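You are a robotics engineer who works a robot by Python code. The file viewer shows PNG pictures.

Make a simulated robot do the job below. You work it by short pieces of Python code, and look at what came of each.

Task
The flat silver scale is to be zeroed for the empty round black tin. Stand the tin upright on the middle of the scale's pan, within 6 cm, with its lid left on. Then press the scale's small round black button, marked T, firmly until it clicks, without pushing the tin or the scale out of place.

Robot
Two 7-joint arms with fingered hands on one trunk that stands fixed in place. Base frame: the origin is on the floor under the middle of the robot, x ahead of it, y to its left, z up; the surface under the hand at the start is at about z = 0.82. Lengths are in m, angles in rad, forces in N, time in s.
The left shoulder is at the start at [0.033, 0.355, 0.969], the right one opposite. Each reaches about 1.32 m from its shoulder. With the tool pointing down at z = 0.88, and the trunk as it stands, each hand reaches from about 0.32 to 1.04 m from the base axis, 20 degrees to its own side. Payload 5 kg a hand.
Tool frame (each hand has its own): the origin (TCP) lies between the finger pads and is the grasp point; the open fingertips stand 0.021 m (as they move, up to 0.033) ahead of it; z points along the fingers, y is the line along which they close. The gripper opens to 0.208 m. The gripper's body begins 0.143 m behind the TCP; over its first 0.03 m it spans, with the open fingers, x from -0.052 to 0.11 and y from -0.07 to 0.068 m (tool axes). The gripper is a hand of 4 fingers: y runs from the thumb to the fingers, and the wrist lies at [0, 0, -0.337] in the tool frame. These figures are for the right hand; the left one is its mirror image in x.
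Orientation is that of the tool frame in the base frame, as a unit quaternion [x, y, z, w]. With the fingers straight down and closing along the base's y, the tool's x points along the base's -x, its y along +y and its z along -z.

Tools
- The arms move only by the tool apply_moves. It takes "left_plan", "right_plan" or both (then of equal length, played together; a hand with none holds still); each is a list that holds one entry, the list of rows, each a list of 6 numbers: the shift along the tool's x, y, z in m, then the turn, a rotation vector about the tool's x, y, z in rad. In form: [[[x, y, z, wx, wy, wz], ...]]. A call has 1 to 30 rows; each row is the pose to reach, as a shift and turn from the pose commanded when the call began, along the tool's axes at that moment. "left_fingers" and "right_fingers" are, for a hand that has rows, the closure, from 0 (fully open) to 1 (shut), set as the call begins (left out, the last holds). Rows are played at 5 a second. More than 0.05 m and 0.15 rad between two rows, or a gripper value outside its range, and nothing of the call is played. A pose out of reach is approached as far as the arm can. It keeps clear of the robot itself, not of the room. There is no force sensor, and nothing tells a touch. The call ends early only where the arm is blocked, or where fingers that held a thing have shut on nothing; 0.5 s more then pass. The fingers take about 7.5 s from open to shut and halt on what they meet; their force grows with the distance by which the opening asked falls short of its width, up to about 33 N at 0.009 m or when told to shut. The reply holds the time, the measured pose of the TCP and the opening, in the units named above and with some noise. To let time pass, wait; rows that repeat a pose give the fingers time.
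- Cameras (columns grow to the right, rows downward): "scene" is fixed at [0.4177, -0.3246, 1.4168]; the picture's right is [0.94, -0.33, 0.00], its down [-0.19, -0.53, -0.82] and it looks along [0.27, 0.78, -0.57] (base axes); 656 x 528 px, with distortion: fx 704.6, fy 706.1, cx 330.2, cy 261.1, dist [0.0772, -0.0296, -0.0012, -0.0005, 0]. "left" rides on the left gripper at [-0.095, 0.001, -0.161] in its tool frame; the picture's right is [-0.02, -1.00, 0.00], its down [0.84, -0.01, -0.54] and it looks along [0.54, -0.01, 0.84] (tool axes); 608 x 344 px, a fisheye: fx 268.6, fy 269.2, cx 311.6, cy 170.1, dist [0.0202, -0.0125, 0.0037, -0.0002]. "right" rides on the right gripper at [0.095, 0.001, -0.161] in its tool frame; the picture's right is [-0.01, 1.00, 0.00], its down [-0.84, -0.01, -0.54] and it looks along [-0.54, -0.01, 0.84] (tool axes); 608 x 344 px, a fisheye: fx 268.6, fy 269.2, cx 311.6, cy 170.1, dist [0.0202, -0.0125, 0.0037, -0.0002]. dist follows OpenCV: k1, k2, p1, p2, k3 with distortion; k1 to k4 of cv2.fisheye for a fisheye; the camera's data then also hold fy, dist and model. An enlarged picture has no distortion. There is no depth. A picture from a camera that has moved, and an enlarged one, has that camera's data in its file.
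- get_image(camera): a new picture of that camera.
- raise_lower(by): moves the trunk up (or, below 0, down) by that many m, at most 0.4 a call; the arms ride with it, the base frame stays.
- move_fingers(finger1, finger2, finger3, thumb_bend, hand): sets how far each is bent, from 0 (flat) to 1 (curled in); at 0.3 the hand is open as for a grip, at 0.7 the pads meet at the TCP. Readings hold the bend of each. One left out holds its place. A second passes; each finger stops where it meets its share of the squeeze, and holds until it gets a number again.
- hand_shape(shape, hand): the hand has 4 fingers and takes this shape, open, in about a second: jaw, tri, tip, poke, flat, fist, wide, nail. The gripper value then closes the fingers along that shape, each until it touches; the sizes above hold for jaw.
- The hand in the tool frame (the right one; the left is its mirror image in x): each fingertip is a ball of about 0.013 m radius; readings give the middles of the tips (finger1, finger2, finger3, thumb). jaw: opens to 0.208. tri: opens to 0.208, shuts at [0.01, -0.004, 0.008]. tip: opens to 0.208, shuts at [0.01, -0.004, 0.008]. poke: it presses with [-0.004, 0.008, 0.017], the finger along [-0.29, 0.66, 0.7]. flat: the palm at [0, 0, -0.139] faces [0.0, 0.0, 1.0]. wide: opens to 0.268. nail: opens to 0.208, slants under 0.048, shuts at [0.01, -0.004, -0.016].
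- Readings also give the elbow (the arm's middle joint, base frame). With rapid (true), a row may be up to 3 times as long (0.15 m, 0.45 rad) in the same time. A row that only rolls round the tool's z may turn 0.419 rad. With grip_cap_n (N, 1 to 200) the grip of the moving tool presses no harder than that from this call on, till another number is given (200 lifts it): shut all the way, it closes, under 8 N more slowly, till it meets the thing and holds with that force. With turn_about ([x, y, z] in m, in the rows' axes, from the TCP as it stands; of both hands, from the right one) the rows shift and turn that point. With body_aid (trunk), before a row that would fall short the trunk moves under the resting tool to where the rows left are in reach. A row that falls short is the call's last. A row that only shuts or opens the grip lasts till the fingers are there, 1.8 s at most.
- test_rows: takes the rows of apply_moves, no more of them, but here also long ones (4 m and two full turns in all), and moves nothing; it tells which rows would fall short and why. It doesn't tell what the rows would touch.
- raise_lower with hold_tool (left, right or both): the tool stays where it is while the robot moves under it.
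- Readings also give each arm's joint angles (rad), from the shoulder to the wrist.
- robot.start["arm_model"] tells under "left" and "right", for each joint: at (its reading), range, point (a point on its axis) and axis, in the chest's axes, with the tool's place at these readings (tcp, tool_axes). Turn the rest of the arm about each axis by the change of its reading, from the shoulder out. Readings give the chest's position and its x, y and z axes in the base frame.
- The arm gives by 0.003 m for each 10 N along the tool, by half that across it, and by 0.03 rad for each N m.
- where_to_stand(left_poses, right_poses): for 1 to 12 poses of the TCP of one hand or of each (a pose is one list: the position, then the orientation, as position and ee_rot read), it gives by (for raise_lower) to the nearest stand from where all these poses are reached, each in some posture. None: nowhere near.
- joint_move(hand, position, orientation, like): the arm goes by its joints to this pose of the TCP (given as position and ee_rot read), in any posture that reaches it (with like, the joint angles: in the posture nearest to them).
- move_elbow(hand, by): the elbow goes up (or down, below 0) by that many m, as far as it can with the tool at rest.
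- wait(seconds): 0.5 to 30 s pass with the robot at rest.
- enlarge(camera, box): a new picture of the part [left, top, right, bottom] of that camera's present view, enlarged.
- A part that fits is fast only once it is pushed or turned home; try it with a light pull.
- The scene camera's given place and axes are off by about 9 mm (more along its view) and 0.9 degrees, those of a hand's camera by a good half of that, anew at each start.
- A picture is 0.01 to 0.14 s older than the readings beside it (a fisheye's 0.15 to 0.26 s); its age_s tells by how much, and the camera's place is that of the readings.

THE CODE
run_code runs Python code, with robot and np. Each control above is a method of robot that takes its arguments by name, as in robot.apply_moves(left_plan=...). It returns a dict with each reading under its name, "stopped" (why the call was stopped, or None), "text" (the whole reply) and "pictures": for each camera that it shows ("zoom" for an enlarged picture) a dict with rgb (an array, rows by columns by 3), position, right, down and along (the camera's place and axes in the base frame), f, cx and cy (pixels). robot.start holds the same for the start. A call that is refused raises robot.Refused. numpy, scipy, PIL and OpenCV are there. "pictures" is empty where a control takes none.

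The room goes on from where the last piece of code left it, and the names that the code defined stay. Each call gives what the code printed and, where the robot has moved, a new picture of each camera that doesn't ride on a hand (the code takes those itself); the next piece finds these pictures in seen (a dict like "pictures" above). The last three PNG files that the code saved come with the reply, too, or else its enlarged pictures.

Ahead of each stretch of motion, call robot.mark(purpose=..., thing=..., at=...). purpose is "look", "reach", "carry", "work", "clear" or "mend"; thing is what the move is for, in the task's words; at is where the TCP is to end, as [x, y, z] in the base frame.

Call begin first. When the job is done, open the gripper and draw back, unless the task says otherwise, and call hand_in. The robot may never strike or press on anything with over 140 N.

Request:
begin()

```text
The code runs in /workdir/runs/start0.
time_s: 0.0
left_position: [0.5935, 0.5026, 1.069]
left_ee_rot: [-0.175, 0.985, 0.001, 0.0]
left_finger_gap: 0.2077
left_shape: jaw
left_bend: [0.3, 0.3, 0.3, 0.3]
left_fingertips: [[-0.029, 0.1165, 0.0078], [0.0291, 0.1163, 0.0076], [0.0285, -0.1161, 0.0071], [-0.0285, -0.1163, 0.0078]]
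left_joint angles: [-0.197, 2.423, 0.536, 1.627, -0.744, 1.646, -0.782]
left_elbow: [0.1619, 0.6761, 1.3473]
right_position: [0.6751, 0.0003, 1.098]
right_ee_rot: [-0.175, 0.985, 0.0, -0.001]
right_finger_gap: 0.2082
right_shape: jaw
right_bend: [0.3, 0.3, 0.3, 0.3]
right_fingertips: [[0.0291, 0.1165, 0.0095], [-0.0292, 0.1161, 0.0089], [-0.0288, -0.1165, 0.0085], [0.0287, -0.1169, 0.0085]]
right_joint angles: [2.128, 0.101, -1.351, 1.119, 1.944, -2.011, -0.764]
right_elbow: [0.4733, -0.3688, 1.2229]
trunk travel left (down, up): [-0.348, 0.273]
chest position: [0.0125, -0.0, 0.9702]
chest axes: [[0.9988, 0.0, -0.0495], [0.0, 1.0, 0.0], [0.0495, 0.0, 0.9988]]
at 0 s; pictures: scene
```

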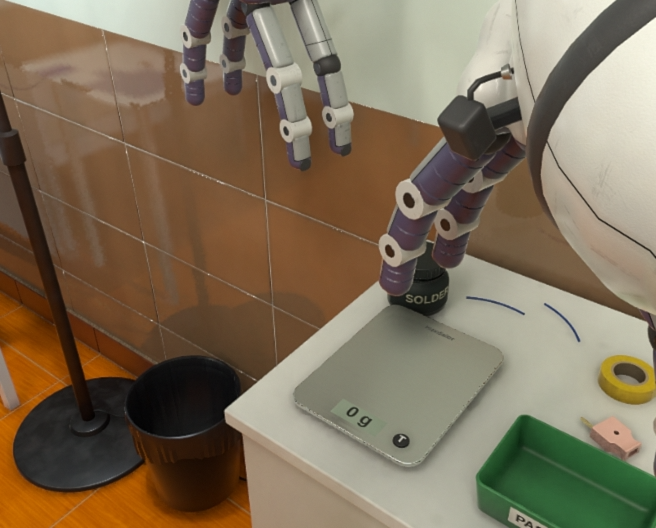

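```python
from PIL import Image
import cv2, json
print(robot.start.keys())
print(robot.start['arm_model'])
P={}
for c in ['scene','left','right']:
    r=robot.get_image(camera=c)
    p=r['pictures'][c]; P[c]=p
    print(c,{k:v for k,v in p.items() if k!='rgb'})
    Image.fromarray(p['rgb']).resize((p['rgb'].shape[1]*2,p['rgb'].shape[0]*2),Image.LANCZOS).save(f'{c}0.png')
print(r['text'])
```

```text
dict_keys(['stopped', 'text', 'time_s', 'left_position', 'left_ee_rot', 'left_finger_gap', 'left_shape', 'left_bend', 'left_fingertips', 'left_joint angles', 'left_elbow', 'right_position', 'right_ee_rot', 'right_finger_gap', 'right_shape', 'right_bend', 'right_fingertips', 'right_joint angles', 'right_elbow', 'trunk travel left (down, up)', 'chest position', 'chest axes', 'pictures', 'arm_model'])
{'left': {'at': [-0.19775, 2.42234, 0.53547, 1.62577, -0.74281, 1.64567, -0.78191], 'range': [[-1.15192, 2.96706], [-0.40143, 2.56563], [-2.56563, 2.56563], [0.03491, 2.51327], [-2.86234, 2.86234], [-2.00713, 2.00713], [-3.00197, 3.00197]], 'point': [[0.02, 0.2686, 0.0], [0.02, 0.3553, 0.0], [0.0426, 0.456, 0.1128], [0.1291, 0.6768, 0.3819], [0.2719, 0.6373, 0.4276], [0.5598, 0.5031, 0.4659], [0.5625, 0.5031, 0.411]], 'axis': [[0.0, -1.0, 0.0], [0.9805, 0.0, -0.1965], [-0.1478, -0.6588, -0.7377], [0.389, 0.647, -0.6558], [-0.8998, 0.4195, -0.1198], [0.4201, 0.9072, 0.0211], [-0.0499, -0.0002, 0.9988]], 'slides': [False, False, False, False, False, False, False], 'tcp': [0.5766, 0.5032, 0.1292], 'tool_axes': [[-0.9366, -0.3474, -0.0468], [-0.3469, 0.9377, -0.0172], [0.0499, 0.0002, -0.9988]]}, 'right': {'at': [2.12686, 0.10175, -1.35123, 1.11876, 1.9443, -2.0101, -0.76533], 'range': [[-1.15192, 2.96706], [-0.40143, 2.56563], [-2.56563, 2.56563], [0.03491, 2.51327], [-2.86234, 2.86234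], [-2.00713, 2.00713], [-3.00197, 3.00197]], 'point': [[0.02, -0.2686, 0.0], [0.02, -0.3553, 0.0], [0.1492, -0.3708, 0.0803], [0.4495, -0.371, 0.2764], [0.5296, -0.2653, 0.3568], [0.6388, -0.0002, 0.4984], [0.6415, -0.0001, 0.4435]], 'axis': [[0.0, -1.0, 0.0], [0.5278, 0.0, -0.8494], [0.845, -0.1016, 0.5251], [-0.5339, -0.2167, 0.8173], [0.3414, 0.829, 0.4429], [0.915, -0.4009, 0.045], [0.0493, 0.0003, -0.9988]], 'slides': [False, False, False, False, False, False, False], 'tcp': [0.6554, -0.0001, 0.1617], 'tool_axes': [[-0.9373, -0.3456, -0.0464], [-0.3452, 0.9384, -0.0168], [0.0493, 0.0003, -0.9988]]}}
scene {'position': array([ 0.4177, -0.3246,  1.4168]), 'right': array([ 0.9442, -0.3294,  0.    ]), 'down': array([-0.1865, -0.5344, -0.8244]), 'along': array([ 0.2716,  0.7784, -0.566 ]), 'f': 704.6, 'cx': 330.2, 'cy': 261.1, 'fy': 706.1, 'dist': array([ 0.0772, -0.0296, -0.0012, -0.0005,  0.    ]), 'model': 'radial', 'age_s': 0.023}
left {'position': array([0.6825, 0.5364, 1.2299]), 'right': array([ 3.592e-01, -9.333e-01, -1.000e-04]), 'down': array([-0.7865, -0.3029,  0.5382]), 'along': array([-0.5023, -0.1932, -0.8428]), 'f': 268.6, 'cx': 311.6, 'cy': 170.1, 'fy': 269.2, 'dist': array([ 0.0202, -0.0125,  0.0037, -0.0002]), 'model': 'fisheye', 'age_s': 0.2}
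right {'position': array([ 0.5856, -0.0312,  1.2602]), 'right': array([-3.321e-01,  9.432e-01, -4.000e-04]), 'down': array([0.7945, 0.28  , 0.5388]), 'along': array([ 0.5084,  0.1787, -0.8424]), 'f': 268.6, 'cx': 311.6, 'cy': 170.1, 'fy': 269.2, 'dist': array([ 0.0202, -0.0125,  0.0037, -0.0002]), 'model': 'fisheye', 'age_s': 0.235}
taken
at 0 s; pictures: scene0.png, left0.png, right0.png
```

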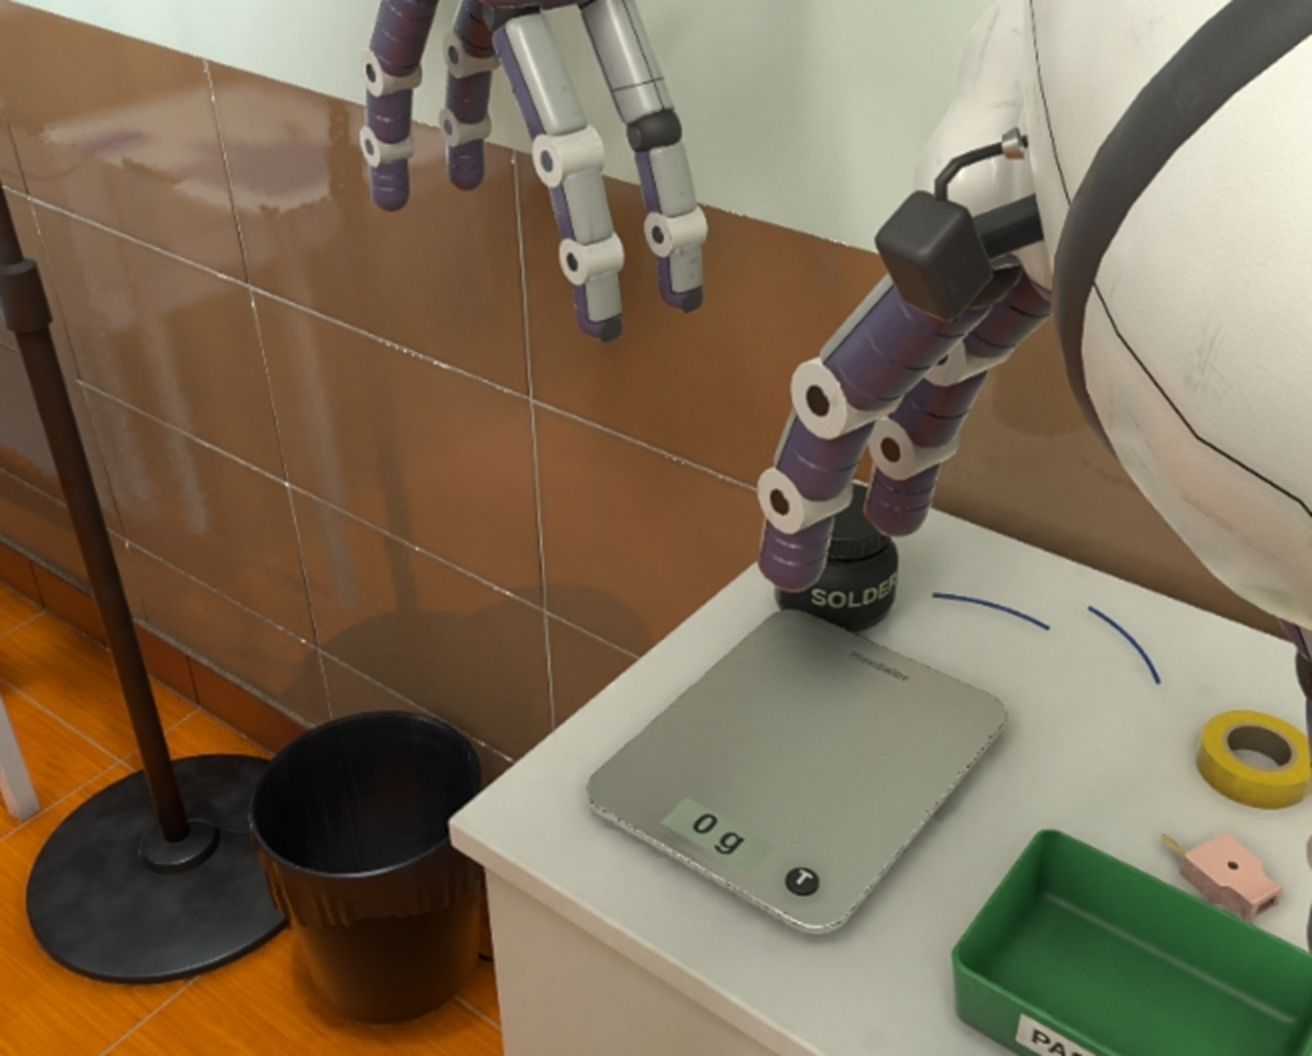

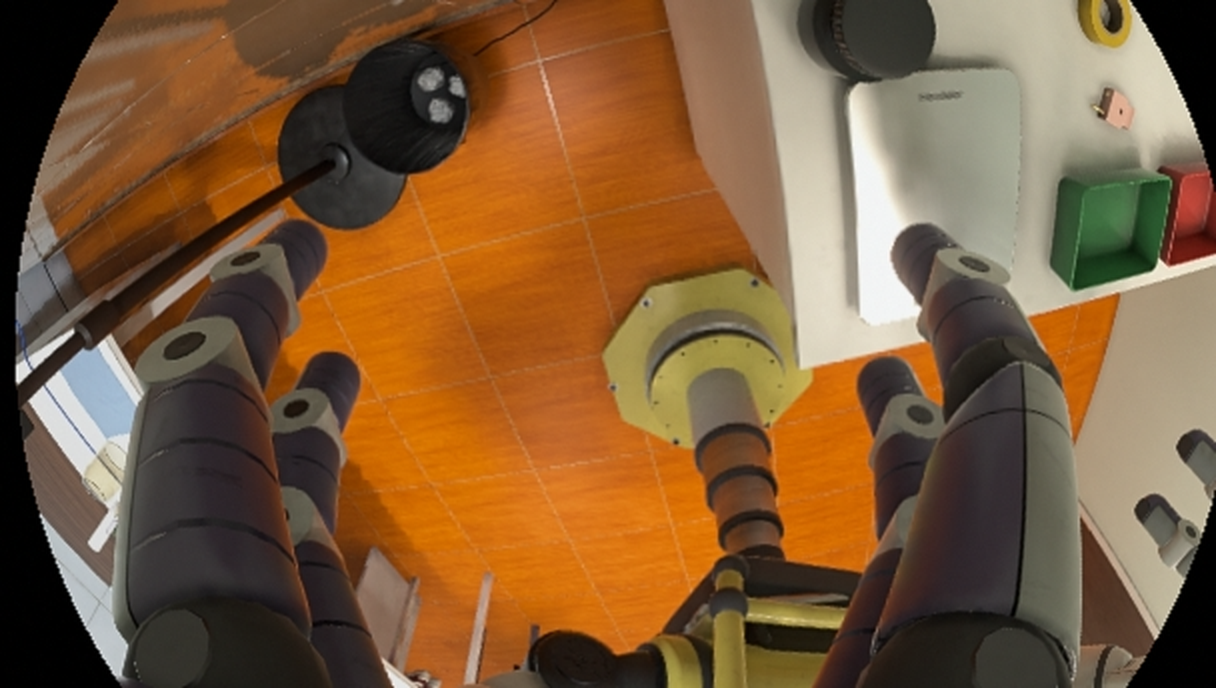

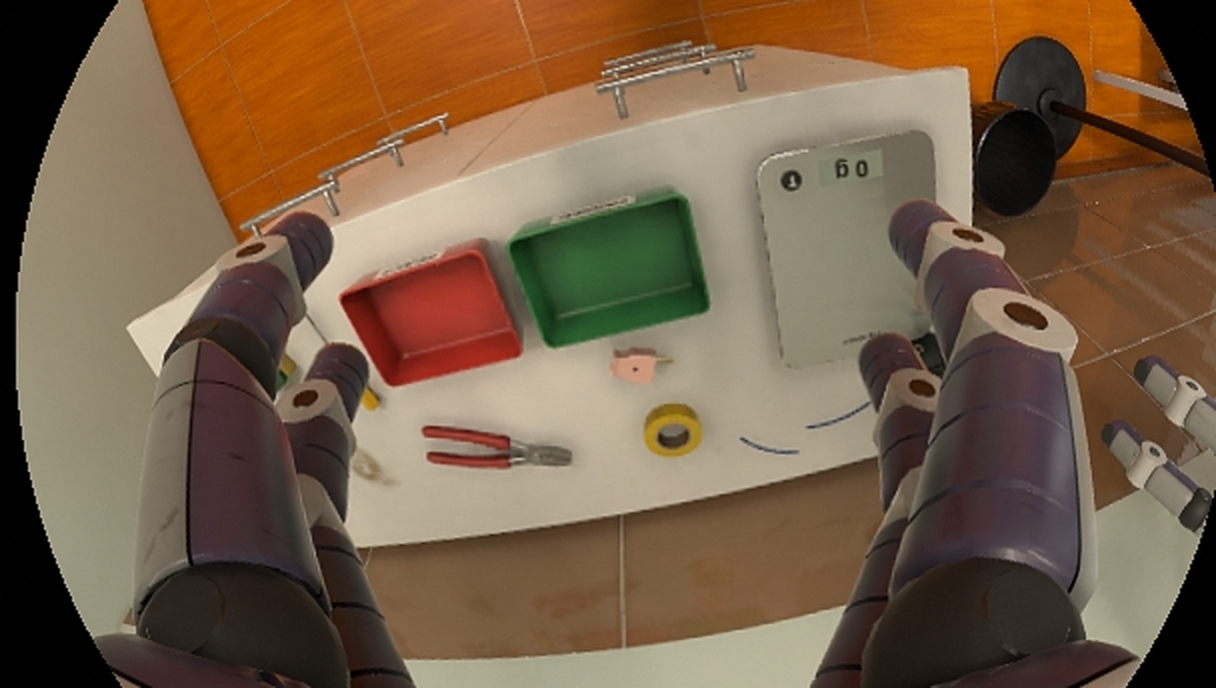

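```python
Z={}
def zoom(cam,box,name):
    r=robot.enlarge(camera=cam,box=box)
    p=r['pictures']['zoom']; Z[name]=p
    Image.fromarray(p['rgb']).save(name+'.png')
    print(name,p['rgb'].shape,{k:v for k,v in p.items() if k!='rgb'})
    return p
zoom('scene',[280,220,530,480],'zs')
zoom('left',[385,0,535,170],'zl')
zoom('right',[360,40,500,200],'zr')
```

```text
zs (527, 656, 3) {'position': array([ 0.4177, -0.3246,  1.4168]), 'right': array([ 0.9442, -0.3294,  0.    ]), 'down': array([-0.1865, -0.5344, -0.8244]), 'along': array([ 0.2716,  0.7784, -0.566 ]), 'f': 1440.2, 'cx': 176.1, 'cy': 83.7, 'age_s': 0.023}
zl (608, 608, 3) {'position': array([0.6825, 0.5364, 1.2299]), 'right': array([ 3.592e-01, -9.333e-01, -1.000e-04]), 'down': array([-0.7865, -0.3029,  0.5382]), 'along': array([-0.5023, -0.1932, -0.8428]), 'f': 577.1, 'cx': -161.7, 'cy': 596.4, 'age_s': 0.2}
zr (608, 608, 3) {'position': array([ 0.5856, -0.0312,  1.2602]), 'right': array([-3.321e-01,  9.432e-01, -4.000e-04]), 'down': array([0.7945, 0.28  , 0.5388]), 'along': array([ 0.5084,  0.1787, -0.8424]), 'f': 788.4, 'cx': -133.2, 'cy': 502.9, 'age_s': 0.235}
at 0 s; pictures: zs.png, zl.png, zr.png
```

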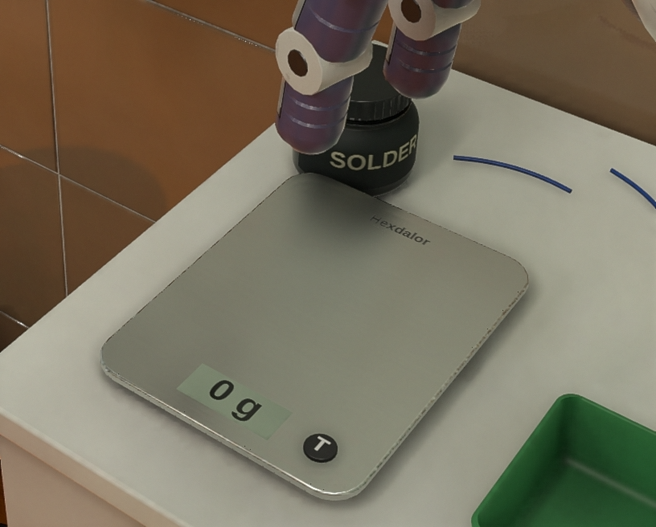

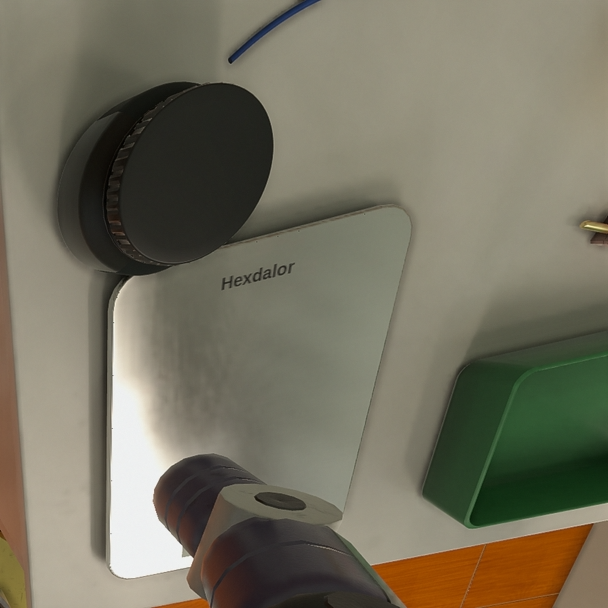

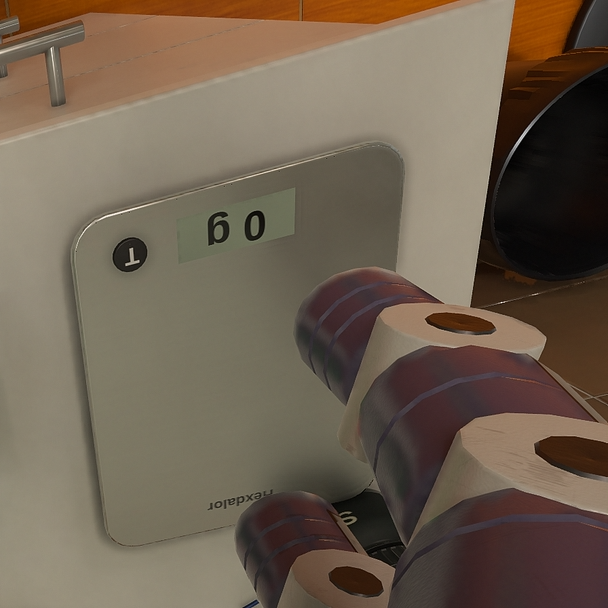

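```python
def ray(p,u,v):
    fy=p.get('fy',p['f'])
    if 'dist' in p and p.get('model'):
        K=np.array([[p['f'],0,p['cx']],[0,fy,p['cy']],[0,0,1]])
        pt=np.array([[[u,v]]],float)
        if p['model']=='fisheye': x,y=cv2.fisheye.undistortPoints(pt,K,np.array(p['dist']))[0,0]
        else: x,y=cv2.undistortPoints(pt,K,np.array(p['dist']))[0,0]
    else:
        x=(u-p['cx'])/p['f']; y=(v-p['cy'])/fy
    d=np.array(p['along'])+x*np.array(p['right'])+y*np.array(p['down'])
    return np.array(p['position']),d/np.linalg.norm(d)
def onz(p,u,v,z):
    o,d=ray(p,u,v); return o+d*(z-o[2])/d[2]
def tri(*obs):
    A=np.zeros((3,3));b=np.zeros(3);R=[]
    for p,u,v in obs:
        o,d=ray(p,u,v);M=np.eye(3)-np.outer(d,d);A+=M;b+=M@o;R.append((M,o))
    x=np.linalg.solve(A,b)
    return x.round(4),[round(float(np.linalg.norm(M@(x-o))),4) for M,o in R]
def proj(p,X):
    X=np.atleast_2d(X)-np.array(p['position'])
    c=np.stack([X@p['right'],X@p['down'],X@p['along']],1)
    fy=p.get('fy',p['f'])
    K=np.array([[p['f'],0,p['cx']],[0,fy,p['cy']],[0,0,1]])
    if p.get('model')=='fisheye': return cv2.fisheye.projectPoints(c[None],np.zeros(3),np.zeros(3),K,np.array(p['dist']))[0][0]
    if p.get('model')=='radial': return cv2.projectPoints(c,np.zeros(3),np.zeros(3),K,np.array(p['dist']))[0][:,0]
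    return np.stack([p['cx']+p['f']*c[:,0]/c[:,2],p['cy']+fy*c[:,1]/c[:,2]],1)
np.set_printoptions(precision=4,suppress=True)
zs,zl,zr=Z['zs'],Z['zl'],Z['zr']
print('button',tri((zs,320.5,446),(zr,129.5,255)))
print('0',tri((zs,221,390),(zr,255,225)))
print('r of Hex',tri((zs,428,243),(zl,292,268),(zr,210,506)))
print('H of Hex',tri((zs,375,221),(zl,226,284)))
print('wire end',tri((zs,454,158),(zl,231,62)))
print('table corner',tri((P['scene'],225,410),(P['left'],399.5,184),(P['right'],483.5,34)))
print('corner far right',tri((zs,526,268),(zl,406,212),(zr,113,540)))
print('corner near left',tri((zs,102,357),(zl,113,574),(zr,396,147)))
zoom('scene',[370,230,470,330],'zs2')
zoom('left',[392,0,480,60],'zl2')
zoom('scene',[370,410,440,480],'zs3')
```

```text
button (array([0.651 , 0.133 , 0.8418]), [0.0053, 0.0053])
0 (array([0.6153, 0.1828, 0.8469]), [0.0051, 0.0051])
r of Hex (array([0.7743, 0.2682, 0.8299]), [0.0143, 0.0128, 0.0027])
H of Hex (array([0.754 , 0.298 , 0.8277]), [0.0136, 0.0136])
wire end (array([0.8448, 0.3589, 0.8086]), [0.0142, 0.0142])
table corner (array([0.4802, 0.2631, 0.8128]), [0.0132, 0.0143, 0.0039])
corner far right (array([0.8204, 0.2256, 0.8281]), [0.0133, 0.0123, 0.0011])
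corner near left (array([0.5567, 0.2424, 0.8301]), [0.0138, 0.0141, 0.0018])
zs2 (527, 656, 3) {'position': array([ 0.4177, -0.3246,  1.4168]), 'right': array([ 0.9442, -0.3294,  0.    ]), 'down': array([-0.1865, -0.5344, -0.8244]), 'along': array([ 0.2716,  0.7784, -0.566 ]), 'f': 3727.4, 'cx': -146.2, 'cy': 163.8, 'age_s': 0.023}
zl2 (608, 608, 3) {'position': array([0.6825, 0.5364, 1.2299]), 'right': array([ 0.3592, -0.9333, -0.0001]), 'down': array([-0.7865, -0.3029,  0.5382]), 'along': array([-0.5023, -0.1932, -0.8428]), 'f': 1150.5, 'cx': -375.2, 'cy': 1055.6, 'age_s': 0.2}
zs3 (527, 656, 3) {'position': array([ 0.4177, -0.3246,  1.4168]), 'right': array([ 0.9442, -0.3294,  0.    ]), 'down': array([-0.1865, -0.5344, -0.8244]), 'along': array([ 0.2716,  0.7784, -0.566 ]), 'f': 5376.1, 'cx': -240.4, 'cy': -1129.3, 'age_s': 0.023}
at 0 s; pictures: zs2.png, zl2.png, zs3.png
```

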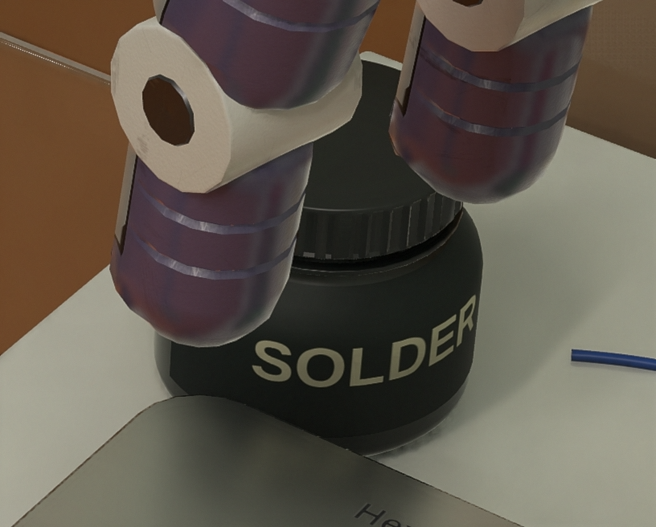

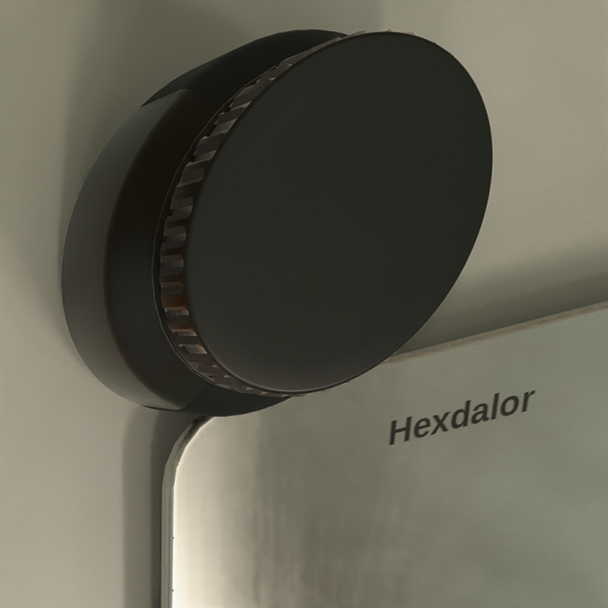

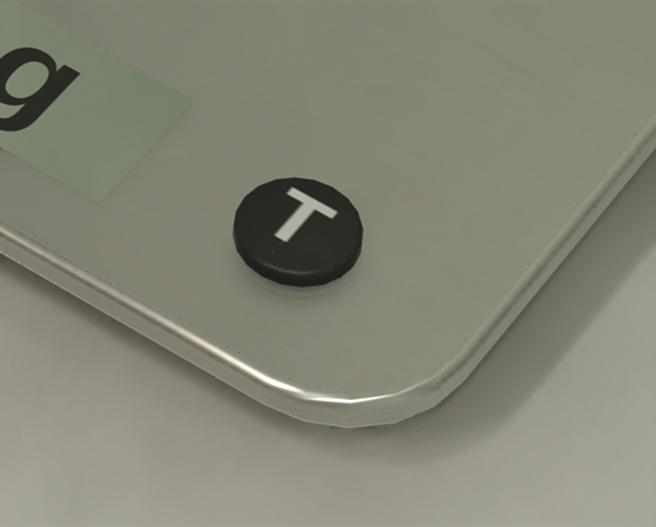

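```python
from scipy.spatial.transform import Rotation as Rot
from PIL import ImageDraw
S=robot.start
def tips(r,h):
    R=Rot.from_quat(r[h+'_ee_rot']); return np.array(r[h+'_position'])+R.apply(np.array(r[h+'_fingertips']))
def draw(p,pts,name,rad=0.013,scale=1):
    im=Image.fromarray(p['rgb']).resize((p['rgb'].shape[1]*scale,p['rgb'].shape[0]*scale),Image.LANCZOS); d=ImageDraw.Draw(im)
    for X in pts:
        v=X-p['position']; v/=np.linalg.norm(v); a=np.cross(v,[0.1,0.2,1]);a/=np.linalg.norm(a);b=np.cross(v,a)
        c=np.array([X+rad*(np.cos(t)*a+np.sin(t)*b) for t in np.linspace(0,2*np.pi,40)])
        q=(proj(p,c)+.5)*scale-.5
        d.line([tuple(x) for x in q],fill=(0,255,0))
        u,w=(proj(p,X)[0]+.5)*scale-.5; d.ellipse([u-1,w-1,u+1,w+1],fill=(255,0,0))
    im.save(name+'.png')
p=zoom('scene',[170,50,370,190],'zsl'); draw(p,tips(S,'left'),'zsl',scale=2)
draw(Z['zs2'],tips(S,'right')[:2],'zs2d',scale=2)
draw(P['left'],tips(S,'left'),'ld',scale=2)
print(S['left_ee_rot'],S['left_position'])
```

```text
zsl (527, 656, 3) {'position': array([ 0.4177, -0.3246,  1.4168]), 'right': array([ 0.9442, -0.3294,  0.    ]), 'down': array([-0.1865, -0.5344, -0.8244]), 'along': array([ 0.2716,  0.7784, -0.566 ]), 'f': 2321.1, 'cx': 524.9, 'cy': 723.9, 'age_s': 0.023}
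[-0.175, 0.985, 0.001, 0.0] [0.5935, 0.5026, 1.069]
at 0 s; pictures: zsl.png, zs2d.png, ld.png
```

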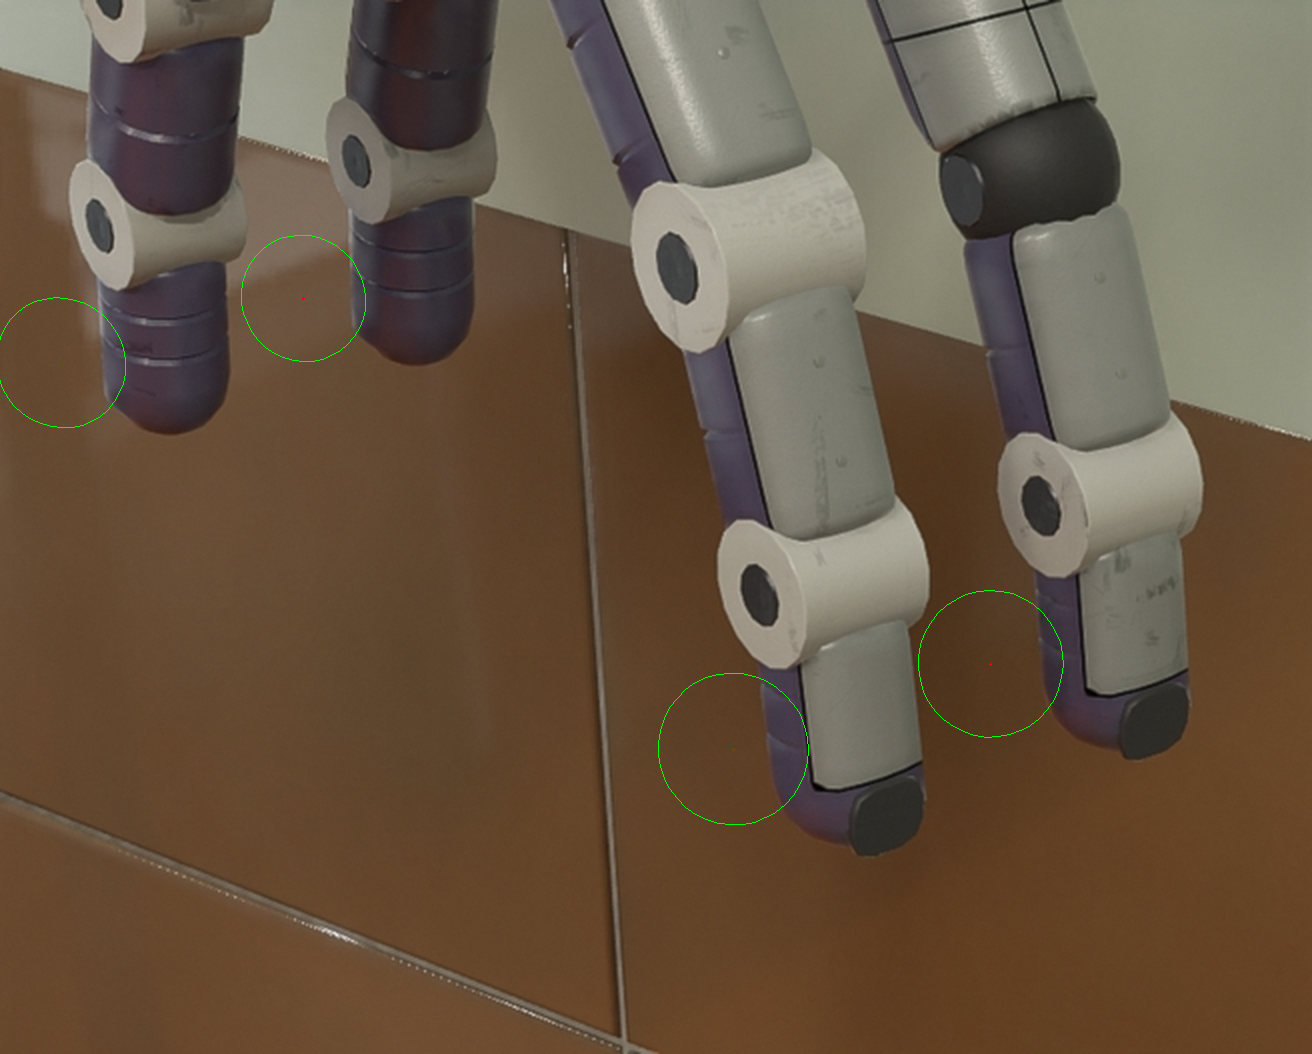

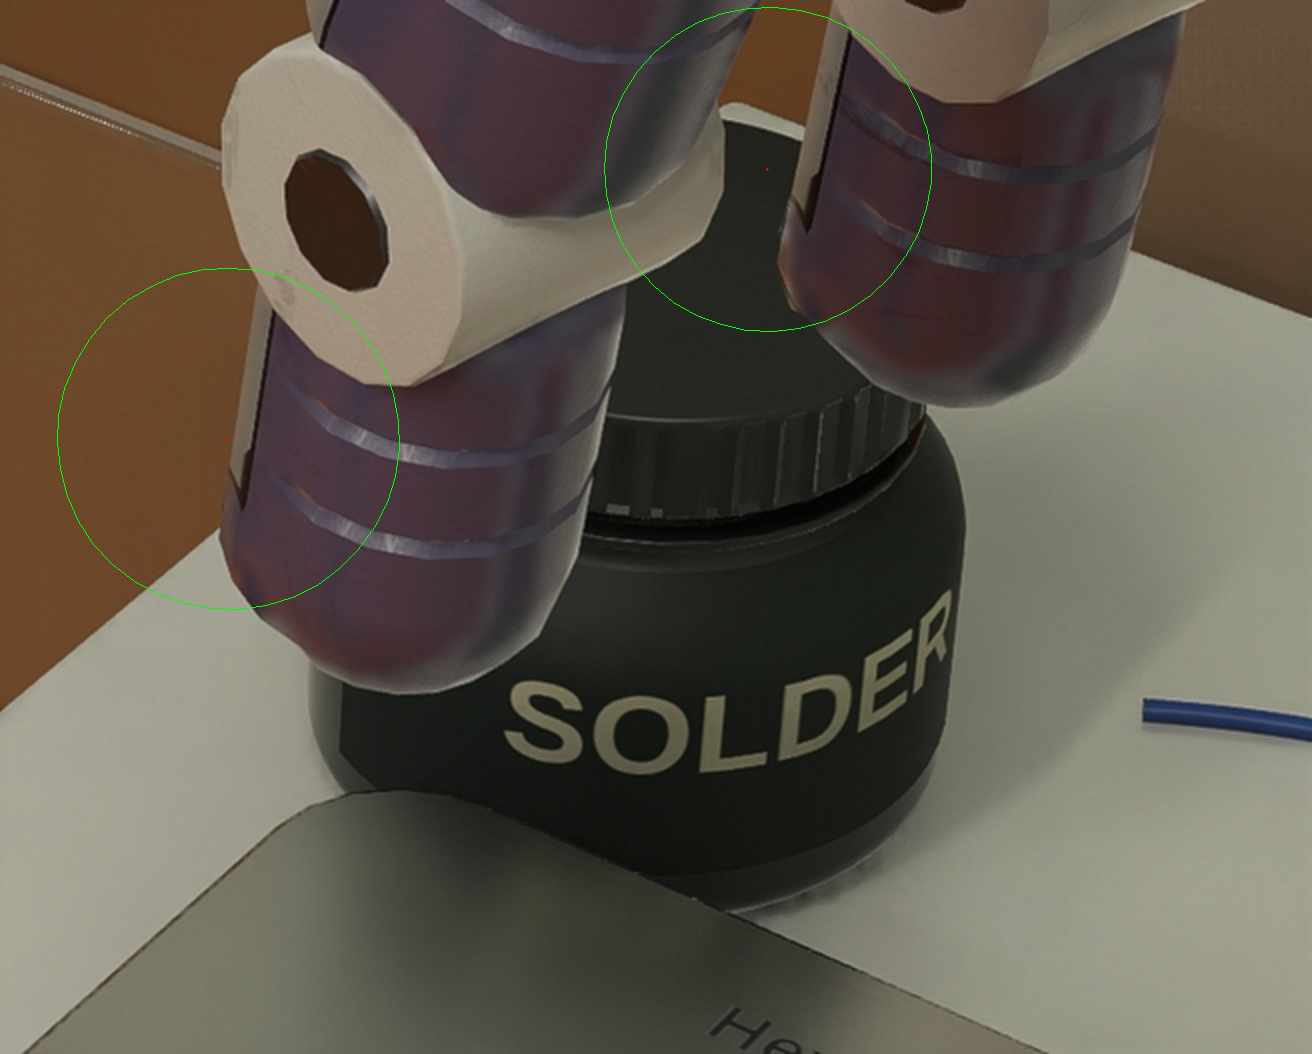

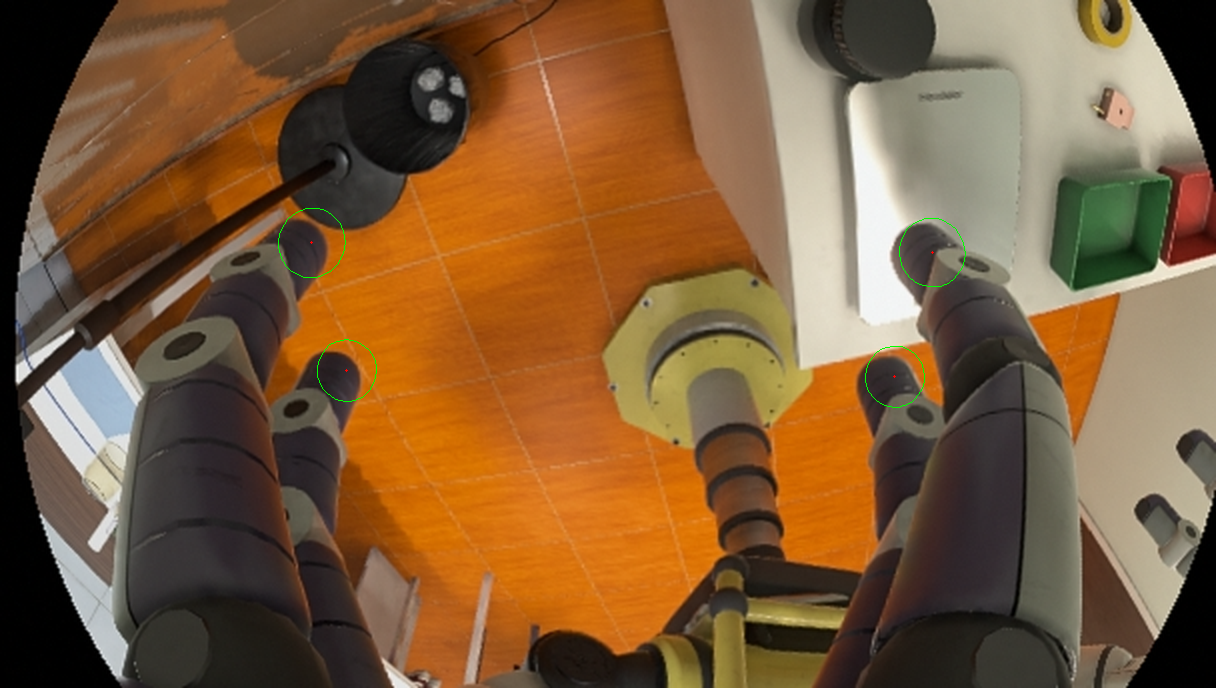

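```python
def pair(names,out):
    ims=[Image.open(n+'.png') for n in names]
    W=sum(i.width for i in ims);H=max(i.height for i in ims)
    o=Image.new('RGB',(W,H));x=0
    for i in ims:o.paste(i,(x,0));x+=i.width
    o.save(out+'.png')
for h in ['left','right']:
    a=zoom(h,[105,95,225,215],h+'A');draw(a,tips(S,h),h+'A')
    b=zoom(h,[395,95,515,215],h+'B');draw(b,tips(S,h),h+'B')
pair(['leftA','leftB'],'pl');pair(['rightA','rightB'],'pr')
zoom('right',[240,80,440,240],'zr2')
```

```text
leftA (608, 608, 3) {'position': array([0.6825, 0.5364, 1.2299]), 'right': array([ 0.3592, -0.9333, -0.0001]), 'down': array([-0.7865, -0.3029,  0.5382]), 'along': array([-0.5023, -0.1932, -0.8428]), 'f': 927.1, 'cx': 917.1, 'cy': 373.1, 'age_s': 0.2}
leftB (608, 608, 3) {'position': array([0.6825, 0.5364, 1.2299]), 'right': array([ 0.3592, -0.9333, -0.0001]), 'down': array([-0.7865, -0.3029,  0.5382]), 'along': array([-0.5023, -0.1932, -0.8428]), 'f': 942.3, 'cx': -302.3, 'cy': 373.5, 'age_s': 0.2}
rightA (608, 608, 3) {'position': array([ 0.5856, -0.0312,  1.2602]), 'right': array([-0.3321,  0.9432, -0.0004]), 'down': array([0.7945, 0.28  , 0.5388]), 'along': array([ 0.5084,  0.1787, -0.8424]), 'f': 927.1, 'cx': 917.1, 'cy': 373.1, 'age_s': 0.235}
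rightB (608, 608, 3) {'position': array([ 0.5856, -0.0312,  1.2602]), 'right': array([-0.3321,  0.9432, -0.0004]), 'down': array([0.7945, 0.28  , 0.5388]), 'along': array([ 0.5084,  0.1787, -0.8424]), 'f': 942.3, 'cx': -302.3, 'cy': 373.5, 'age_s': 0.235}
zr2 (608, 608, 3) {'position': array([ 0.5856, -0.0312,  1.2602]), 'right': array([-0.3321,  0.9432, -0.0004]), 'down': array([0.7945, 0.28  , 0.5388]), 'along': array([ 0.5084,  0.1787, -0.8424]), 'f': 741.5, 'cx': 209.6, 'cy': 337.0, 'age_s': 0.235}
at 0 s; pictures: pl.png, pr.png, zr2.png
```

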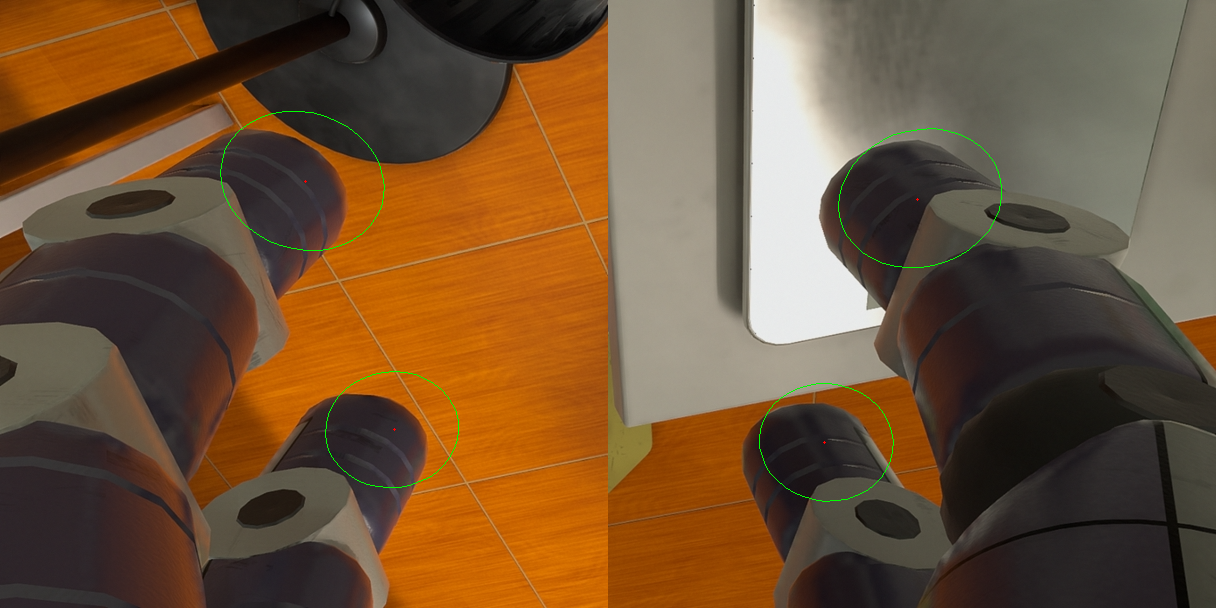

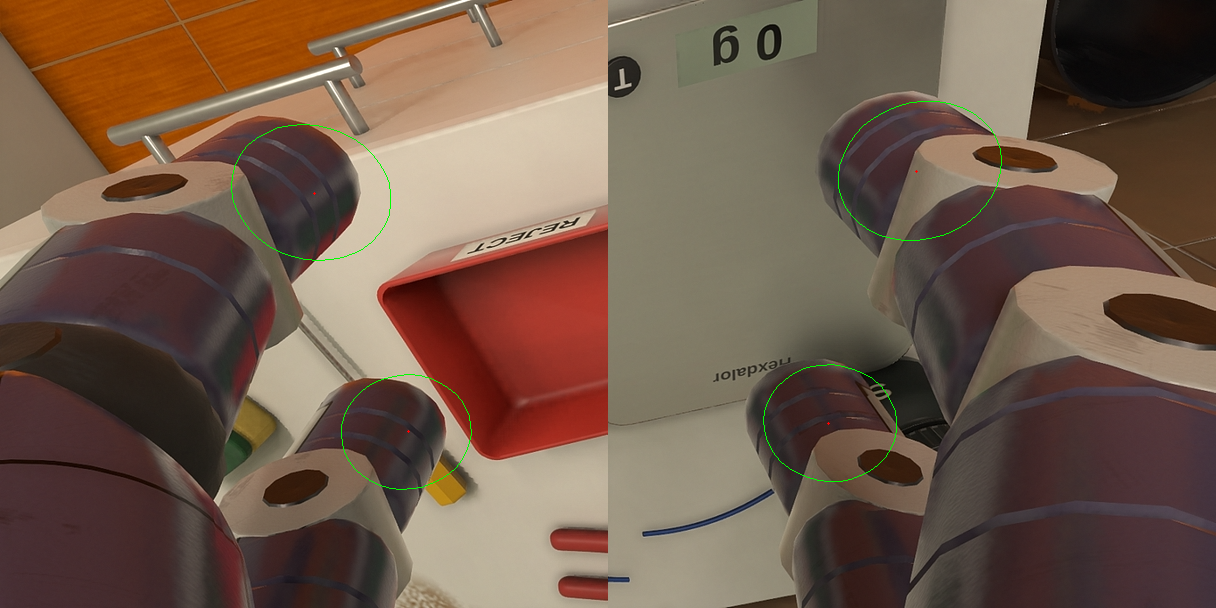

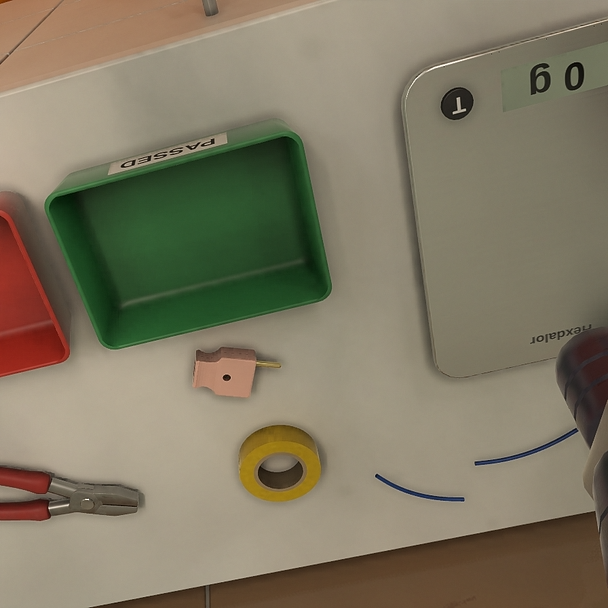

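```python
from scipy.optimize import least_squares
def corr(p,c):
    q=dict(p); B=np.stack([p['right'],p['down'],p['along']],1)
    B2=B@Rot.from_rotvec(c[3:]).as_matrix()
    q['position']=np.array(p['position'])+B@c[:3]; q['right'],q['down'],q['along']=B2.T
    return q
TL,TR=tips(S,'left'),tips(S,'right')
def near(p,T,u,v):
    return T[np.argmin(np.linalg.norm(proj(p,T)-[u,v],axis=1))]
known=[]
for (pu,pv),(u,v) in [((61,362),(167,371)),((303,298),(412,304)),((733,749),(847,772)),((990,664),(1116,680))]:
    known.append(('scene',Z['zsl'],near(Z['zsl'],TL,pu/2,pv/2),u/2,v/2,0.001))
for (pu,pv),(u,v) in [((229,438),(402,518)),((768,169),(957,238))]:
    known.append(('scene',Z['zs2'],near(Z['zs2'],TR,pu/2,pv/2),u/2,v/2,0.001))
for cam,n,T,L in [('left','leftA',TL,[(272,197),(364,451)]),('left','leftB',TL,[(290,210),(199,462)]),('right','rightA',TR,[(284,186),(383,434)]),('right','rightB',TR,[(289,162),(203,417)])]:
    for u,v in L: known.append((cam,Z[n],near(Z[n],T,u,v),u,v,0.0015))
zr2=Z['zr2']
feat={
'button':[('scene',Z['zs3'],298.5,225),('right',zr,130,255),('right',zr2,457.5,103)],
'zero':[('scene',zs,221,390),('right',zr,255,225)],
'r':[('scene',zs,428,243),('left',zl,292,268),('right',zr,210,506)],
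'H':[('scene',zs,375,221),('left',zl,226,284)],
'd':[('scene',zs,401,231),('left',zl,261,275),('right',zr,240,502)],
'wire1a':[('scene',zs,454,158),('left',zl,231,62)],
'wire1b':[('scene',zs,571,191),('right',zr2,475,463.5)],
'wire2a':[('scene',zs,611,170.5),('right',zr2,464,499)],
'wire2b':[('scene',P['scene'],579.3,341.3),('right',zr2,376,475.5)],
'tcorner':[('scene',P['scene'],225,410),('left',Z['leftB'],17,424),('right',P['right'],483.5,34)],
'hole':[('scene',P['scene'],616.2,432.5),('right',zr2,227,377.5),('left',P['left'],560,55.5)],
'pin':[('scene',P['scene'],581.5,418),('right',zr2,280,365),('left',zl,582,225)],
'disp1':[('scene',Z['zs3'],101,202),('right',zr,176,219)],
'disp2':[('scene',Z['zs3'],192,101),('right',zr,179,264.5)],
'disp3':[('scene',zs,203,363),('right',zr,295,234)],
'disp4':[('scene',zs,177,388),('right',zr,296,187),('left',Z['leftB'],259,310)],
}
plane=['zero','r','H','d','disp1','disp2','disp3','disp4']
tplane=['wire1a','wire1b','wire2a','wire2b']
cams=['scene','left','right']
def solveBA():
    names=list(feat)
    x0=np.concatenate([np.zeros(18)]+[tri(*[(p,u,v) for _,p,u,v in feat[n]])[0] for n in names])
    def res(x,verbose=False):
        C={c:x[6*i:6*i+6] for i,c in enumerate(cams)}
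        X={n:x[18+3*i:21+3*i] for i,n in enumerate(names)}
        r=[]
        for c in cams:
            s=1 if c=='scene' else 0.55
            r+=list(C[c][:3]/(np.array([.005,.005,.008])*s))+list(C[c][3:]/(0.011*s))
        for c,p,T,u,v,s in known:
            o,d=ray(corr(p,C[c]),u,v); e=np.cross(d,T-o); r+=list(e/s)
            if verbose: print('tip',c,round(np.linalg.norm(e),4))
        for n in names:
            es=[]
            for c,p,u,v in feat[n]:
                o,d=ray(corr(p,C[c]),u,v); e=np.cross(d,X[n]-o); r+=list(e/0.0008); es.append(round(float(np.linalg.norm(e)),4))
            if verbose: print(n,X[n],es)
        for pl,s in ((plane,0.0003),(tplane,0.001)):
            z=np.array([X[n][2] for n in pl]); r+=list((z-z.mean())/s)
        return np.array(r)
    sol=least_squares(res,x0,loss='soft_l1',f_scale=2); res(sol.x,True)
    return {c:sol.x[6*i:6*i+6] for i,c in enumerate(cams)},{n:sol.x[18+3*i:21+3*i] for i,n in enumerate(names)}
C,X=solveBA();print(C)
```

```text
tip scene 0.001
tip scene 0.0007
tip scene 0.0011
tip scene 0.0023
tip scene 0.0006
tip scene 0.0002
tip left 0.0006
tip left 0.0007
tip left 0.0016
tip left 0.0008
tip right 0.0009
tip right 0.0003
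tip right 0.0011
tip right 0.0008
button [0.6443 0.1452 0.8391] [0.0001, 0.0003, 0.0002]
zero [0.6093 0.2002 0.8372] [0.0003, 0.0003]
r [0.7686 0.2748 0.8372] [0.0006, 0.0003, 0.0003]
H [0.7475 0.3051 0.8371] [0.0007, 0.0005]
d [0.7587 0.2903 0.8373] [0.0003, 0.0006, 0.0008]
wire1a [0.8345 0.3654 0.8206] [0.0003, 0.0003]
wire1b [0.891  0.3083 0.8209] [0.0004, 0.0003]
wire2a [0.9279 0.3195 0.8208] [0.0001, 0.0001]
wire2b [0.9278 0.2392 0.8208] [0.0001, 0.0001]
tcorner [0.4776 0.2666 0.816 ] [0.0007, 0.0003, 0.0008]
hole [0.8685 0.0898 0.8332] [0.0001, 0.0001, 0.0002]
pin [0.8505 0.1236 0.8262] [0.0002, 0.0001, 0.0001]
disp1 [0.6205 0.1594 0.8372] [0.0001, 0.0001]
disp2 [0.64   0.1732 0.8371] [0.0007, 0.0006]
disp3 [0.6063 0.2226 0.8372] [0.0002, 0.0001]
disp4 [0.5865 0.2088 0.8372] [0.0003, 0.0001, 0.0004]
{'scene': array([-0.0008, -0.0068,  0.0069, -0.003 , -0.0221, -0.0084]), 'left': array([ 0.0029, -0.0015,  0.0013,  0.0116,  0.009 ,  0.0011]), 'right': array([0.002 , 0.0012, 0.0008, 0.003 , 0.0119, 0.0049])}
at 0 s; pictures: none, as the robot has not moved
```

```python
cs=lambda p:corr(p,C['scene']); cl=lambda p:corr(p,C['left']); cr=lambda p:corr(p,C['right'])
a=cl(Z['zl2']); b=cs(Z['zs2'])
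lidL=[(385,32),(440,46),(480,95),(492,160),(478,235),(440,305),(390,356),(330,387),(280,392),(230,375),(197,330),(186,270),(197,200),(235,130),(290,72),(340,42)]
lidS=[(305,208),(340,209),(390,204),(430,193),(375,63),(398,69)]
def f(x):
    r=[np.linalg.norm(onz(a,u,v,x[2])[:2]-x[:2])-x[3] for u,v in lidL]+[np.linalg.norm(onz(b,u,v,x[2])[:2]-x[:2])-x[3] for u,v in lidS]
    return r
s=least_squares(f,[0.76,0.38,0.88,0.04]);print(s.x,np.array(s.fun))
tin=s.x
def circ(c,z,r): return np.array([[c[0]+r*np.cos(t),c[1]+r*np.sin(t),z] for t in np.linspace(0,2*np.pi,60)])
def drawl(p,lines,name,scale=1):
    im=Image.fromarray(p['rgb']).resize((p['rgb'].shape[1]*scale,p['rgb'].shape[0]*scale),Image.LANCZOS)
    im=im.point(lambda v:255*(v/255)**0.7); d=ImageDraw.Draw(im)
    for L in lines:
        d.line([tuple(x) for x in (proj(p,L)+.5)*scale-.5],fill=(0,255,0))
    im.save(name+'.png')
L=[circ(tin,tin[2],tin[3]),circ(tin,tin[2]-0.014,tin[3]),circ(tin,tin[2]-0.026,0.044),circ(tin,0.825,0.044)]
drawl(a,L,'a');drawl(b,L,'b');pair(['a','b'],'ab')
# top view at the pan's height
def ortho(p,z,x0=0.45,x1=1.0,y0=-0.05,y1=0.5,s=0.0006):
    xs=np.arange(x1,x0,-s);ys=np.arange(y1,y0,-s)
    G=np.stack(np.meshgrid(xs,ys,indexing='ij'),-1);G=np.concatenate([G,np.full(G.shape[:2]+(1,),z)],-1)
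    q=proj(p,G.reshape(-1,3)).reshape(G.shape[:2]+(2,)).astype(np.float32)
    return cv2.remap(p['rgb'],q[...,0],q[...,1],cv2.INTER_CUBIC)
Image.fromarray(ortho(cs(zs),0.8372)).save('o.png')
for n,(u,v) in {'tc':(225,410),'back1':(470,255),'back2':(640,318),'left edge':(370,288)}.items(): print(n,onz(cs(P['scene']),u,v,0.819))
print(onz(b,366,51,0.819))
```

```text
[0.7674 0.3831 0.8951 0.0344] [ 0.0002  0.0002 -0.0001 -0.0001 -0.     -0.0001 -0.0001 -0.0001 -0.0002
  0.0003  0.0002  0.0001  0.0002 -0.0005 -0.0004 -0.      0.0003 -0.0004
 -0.0003  0.0008 -0.0001  0.0004]
tc [0.4776 0.2647 0.819 ]
back1 [0.889  0.4602 0.819 ]
back2 [1.0312 0.2567 0.819 ]
left edge [0.7168 0.4299 0.819 ]
[0.8455 0.5194 0.819 ]
at 0 s; pictures: b.png, ab.png, o.png
```

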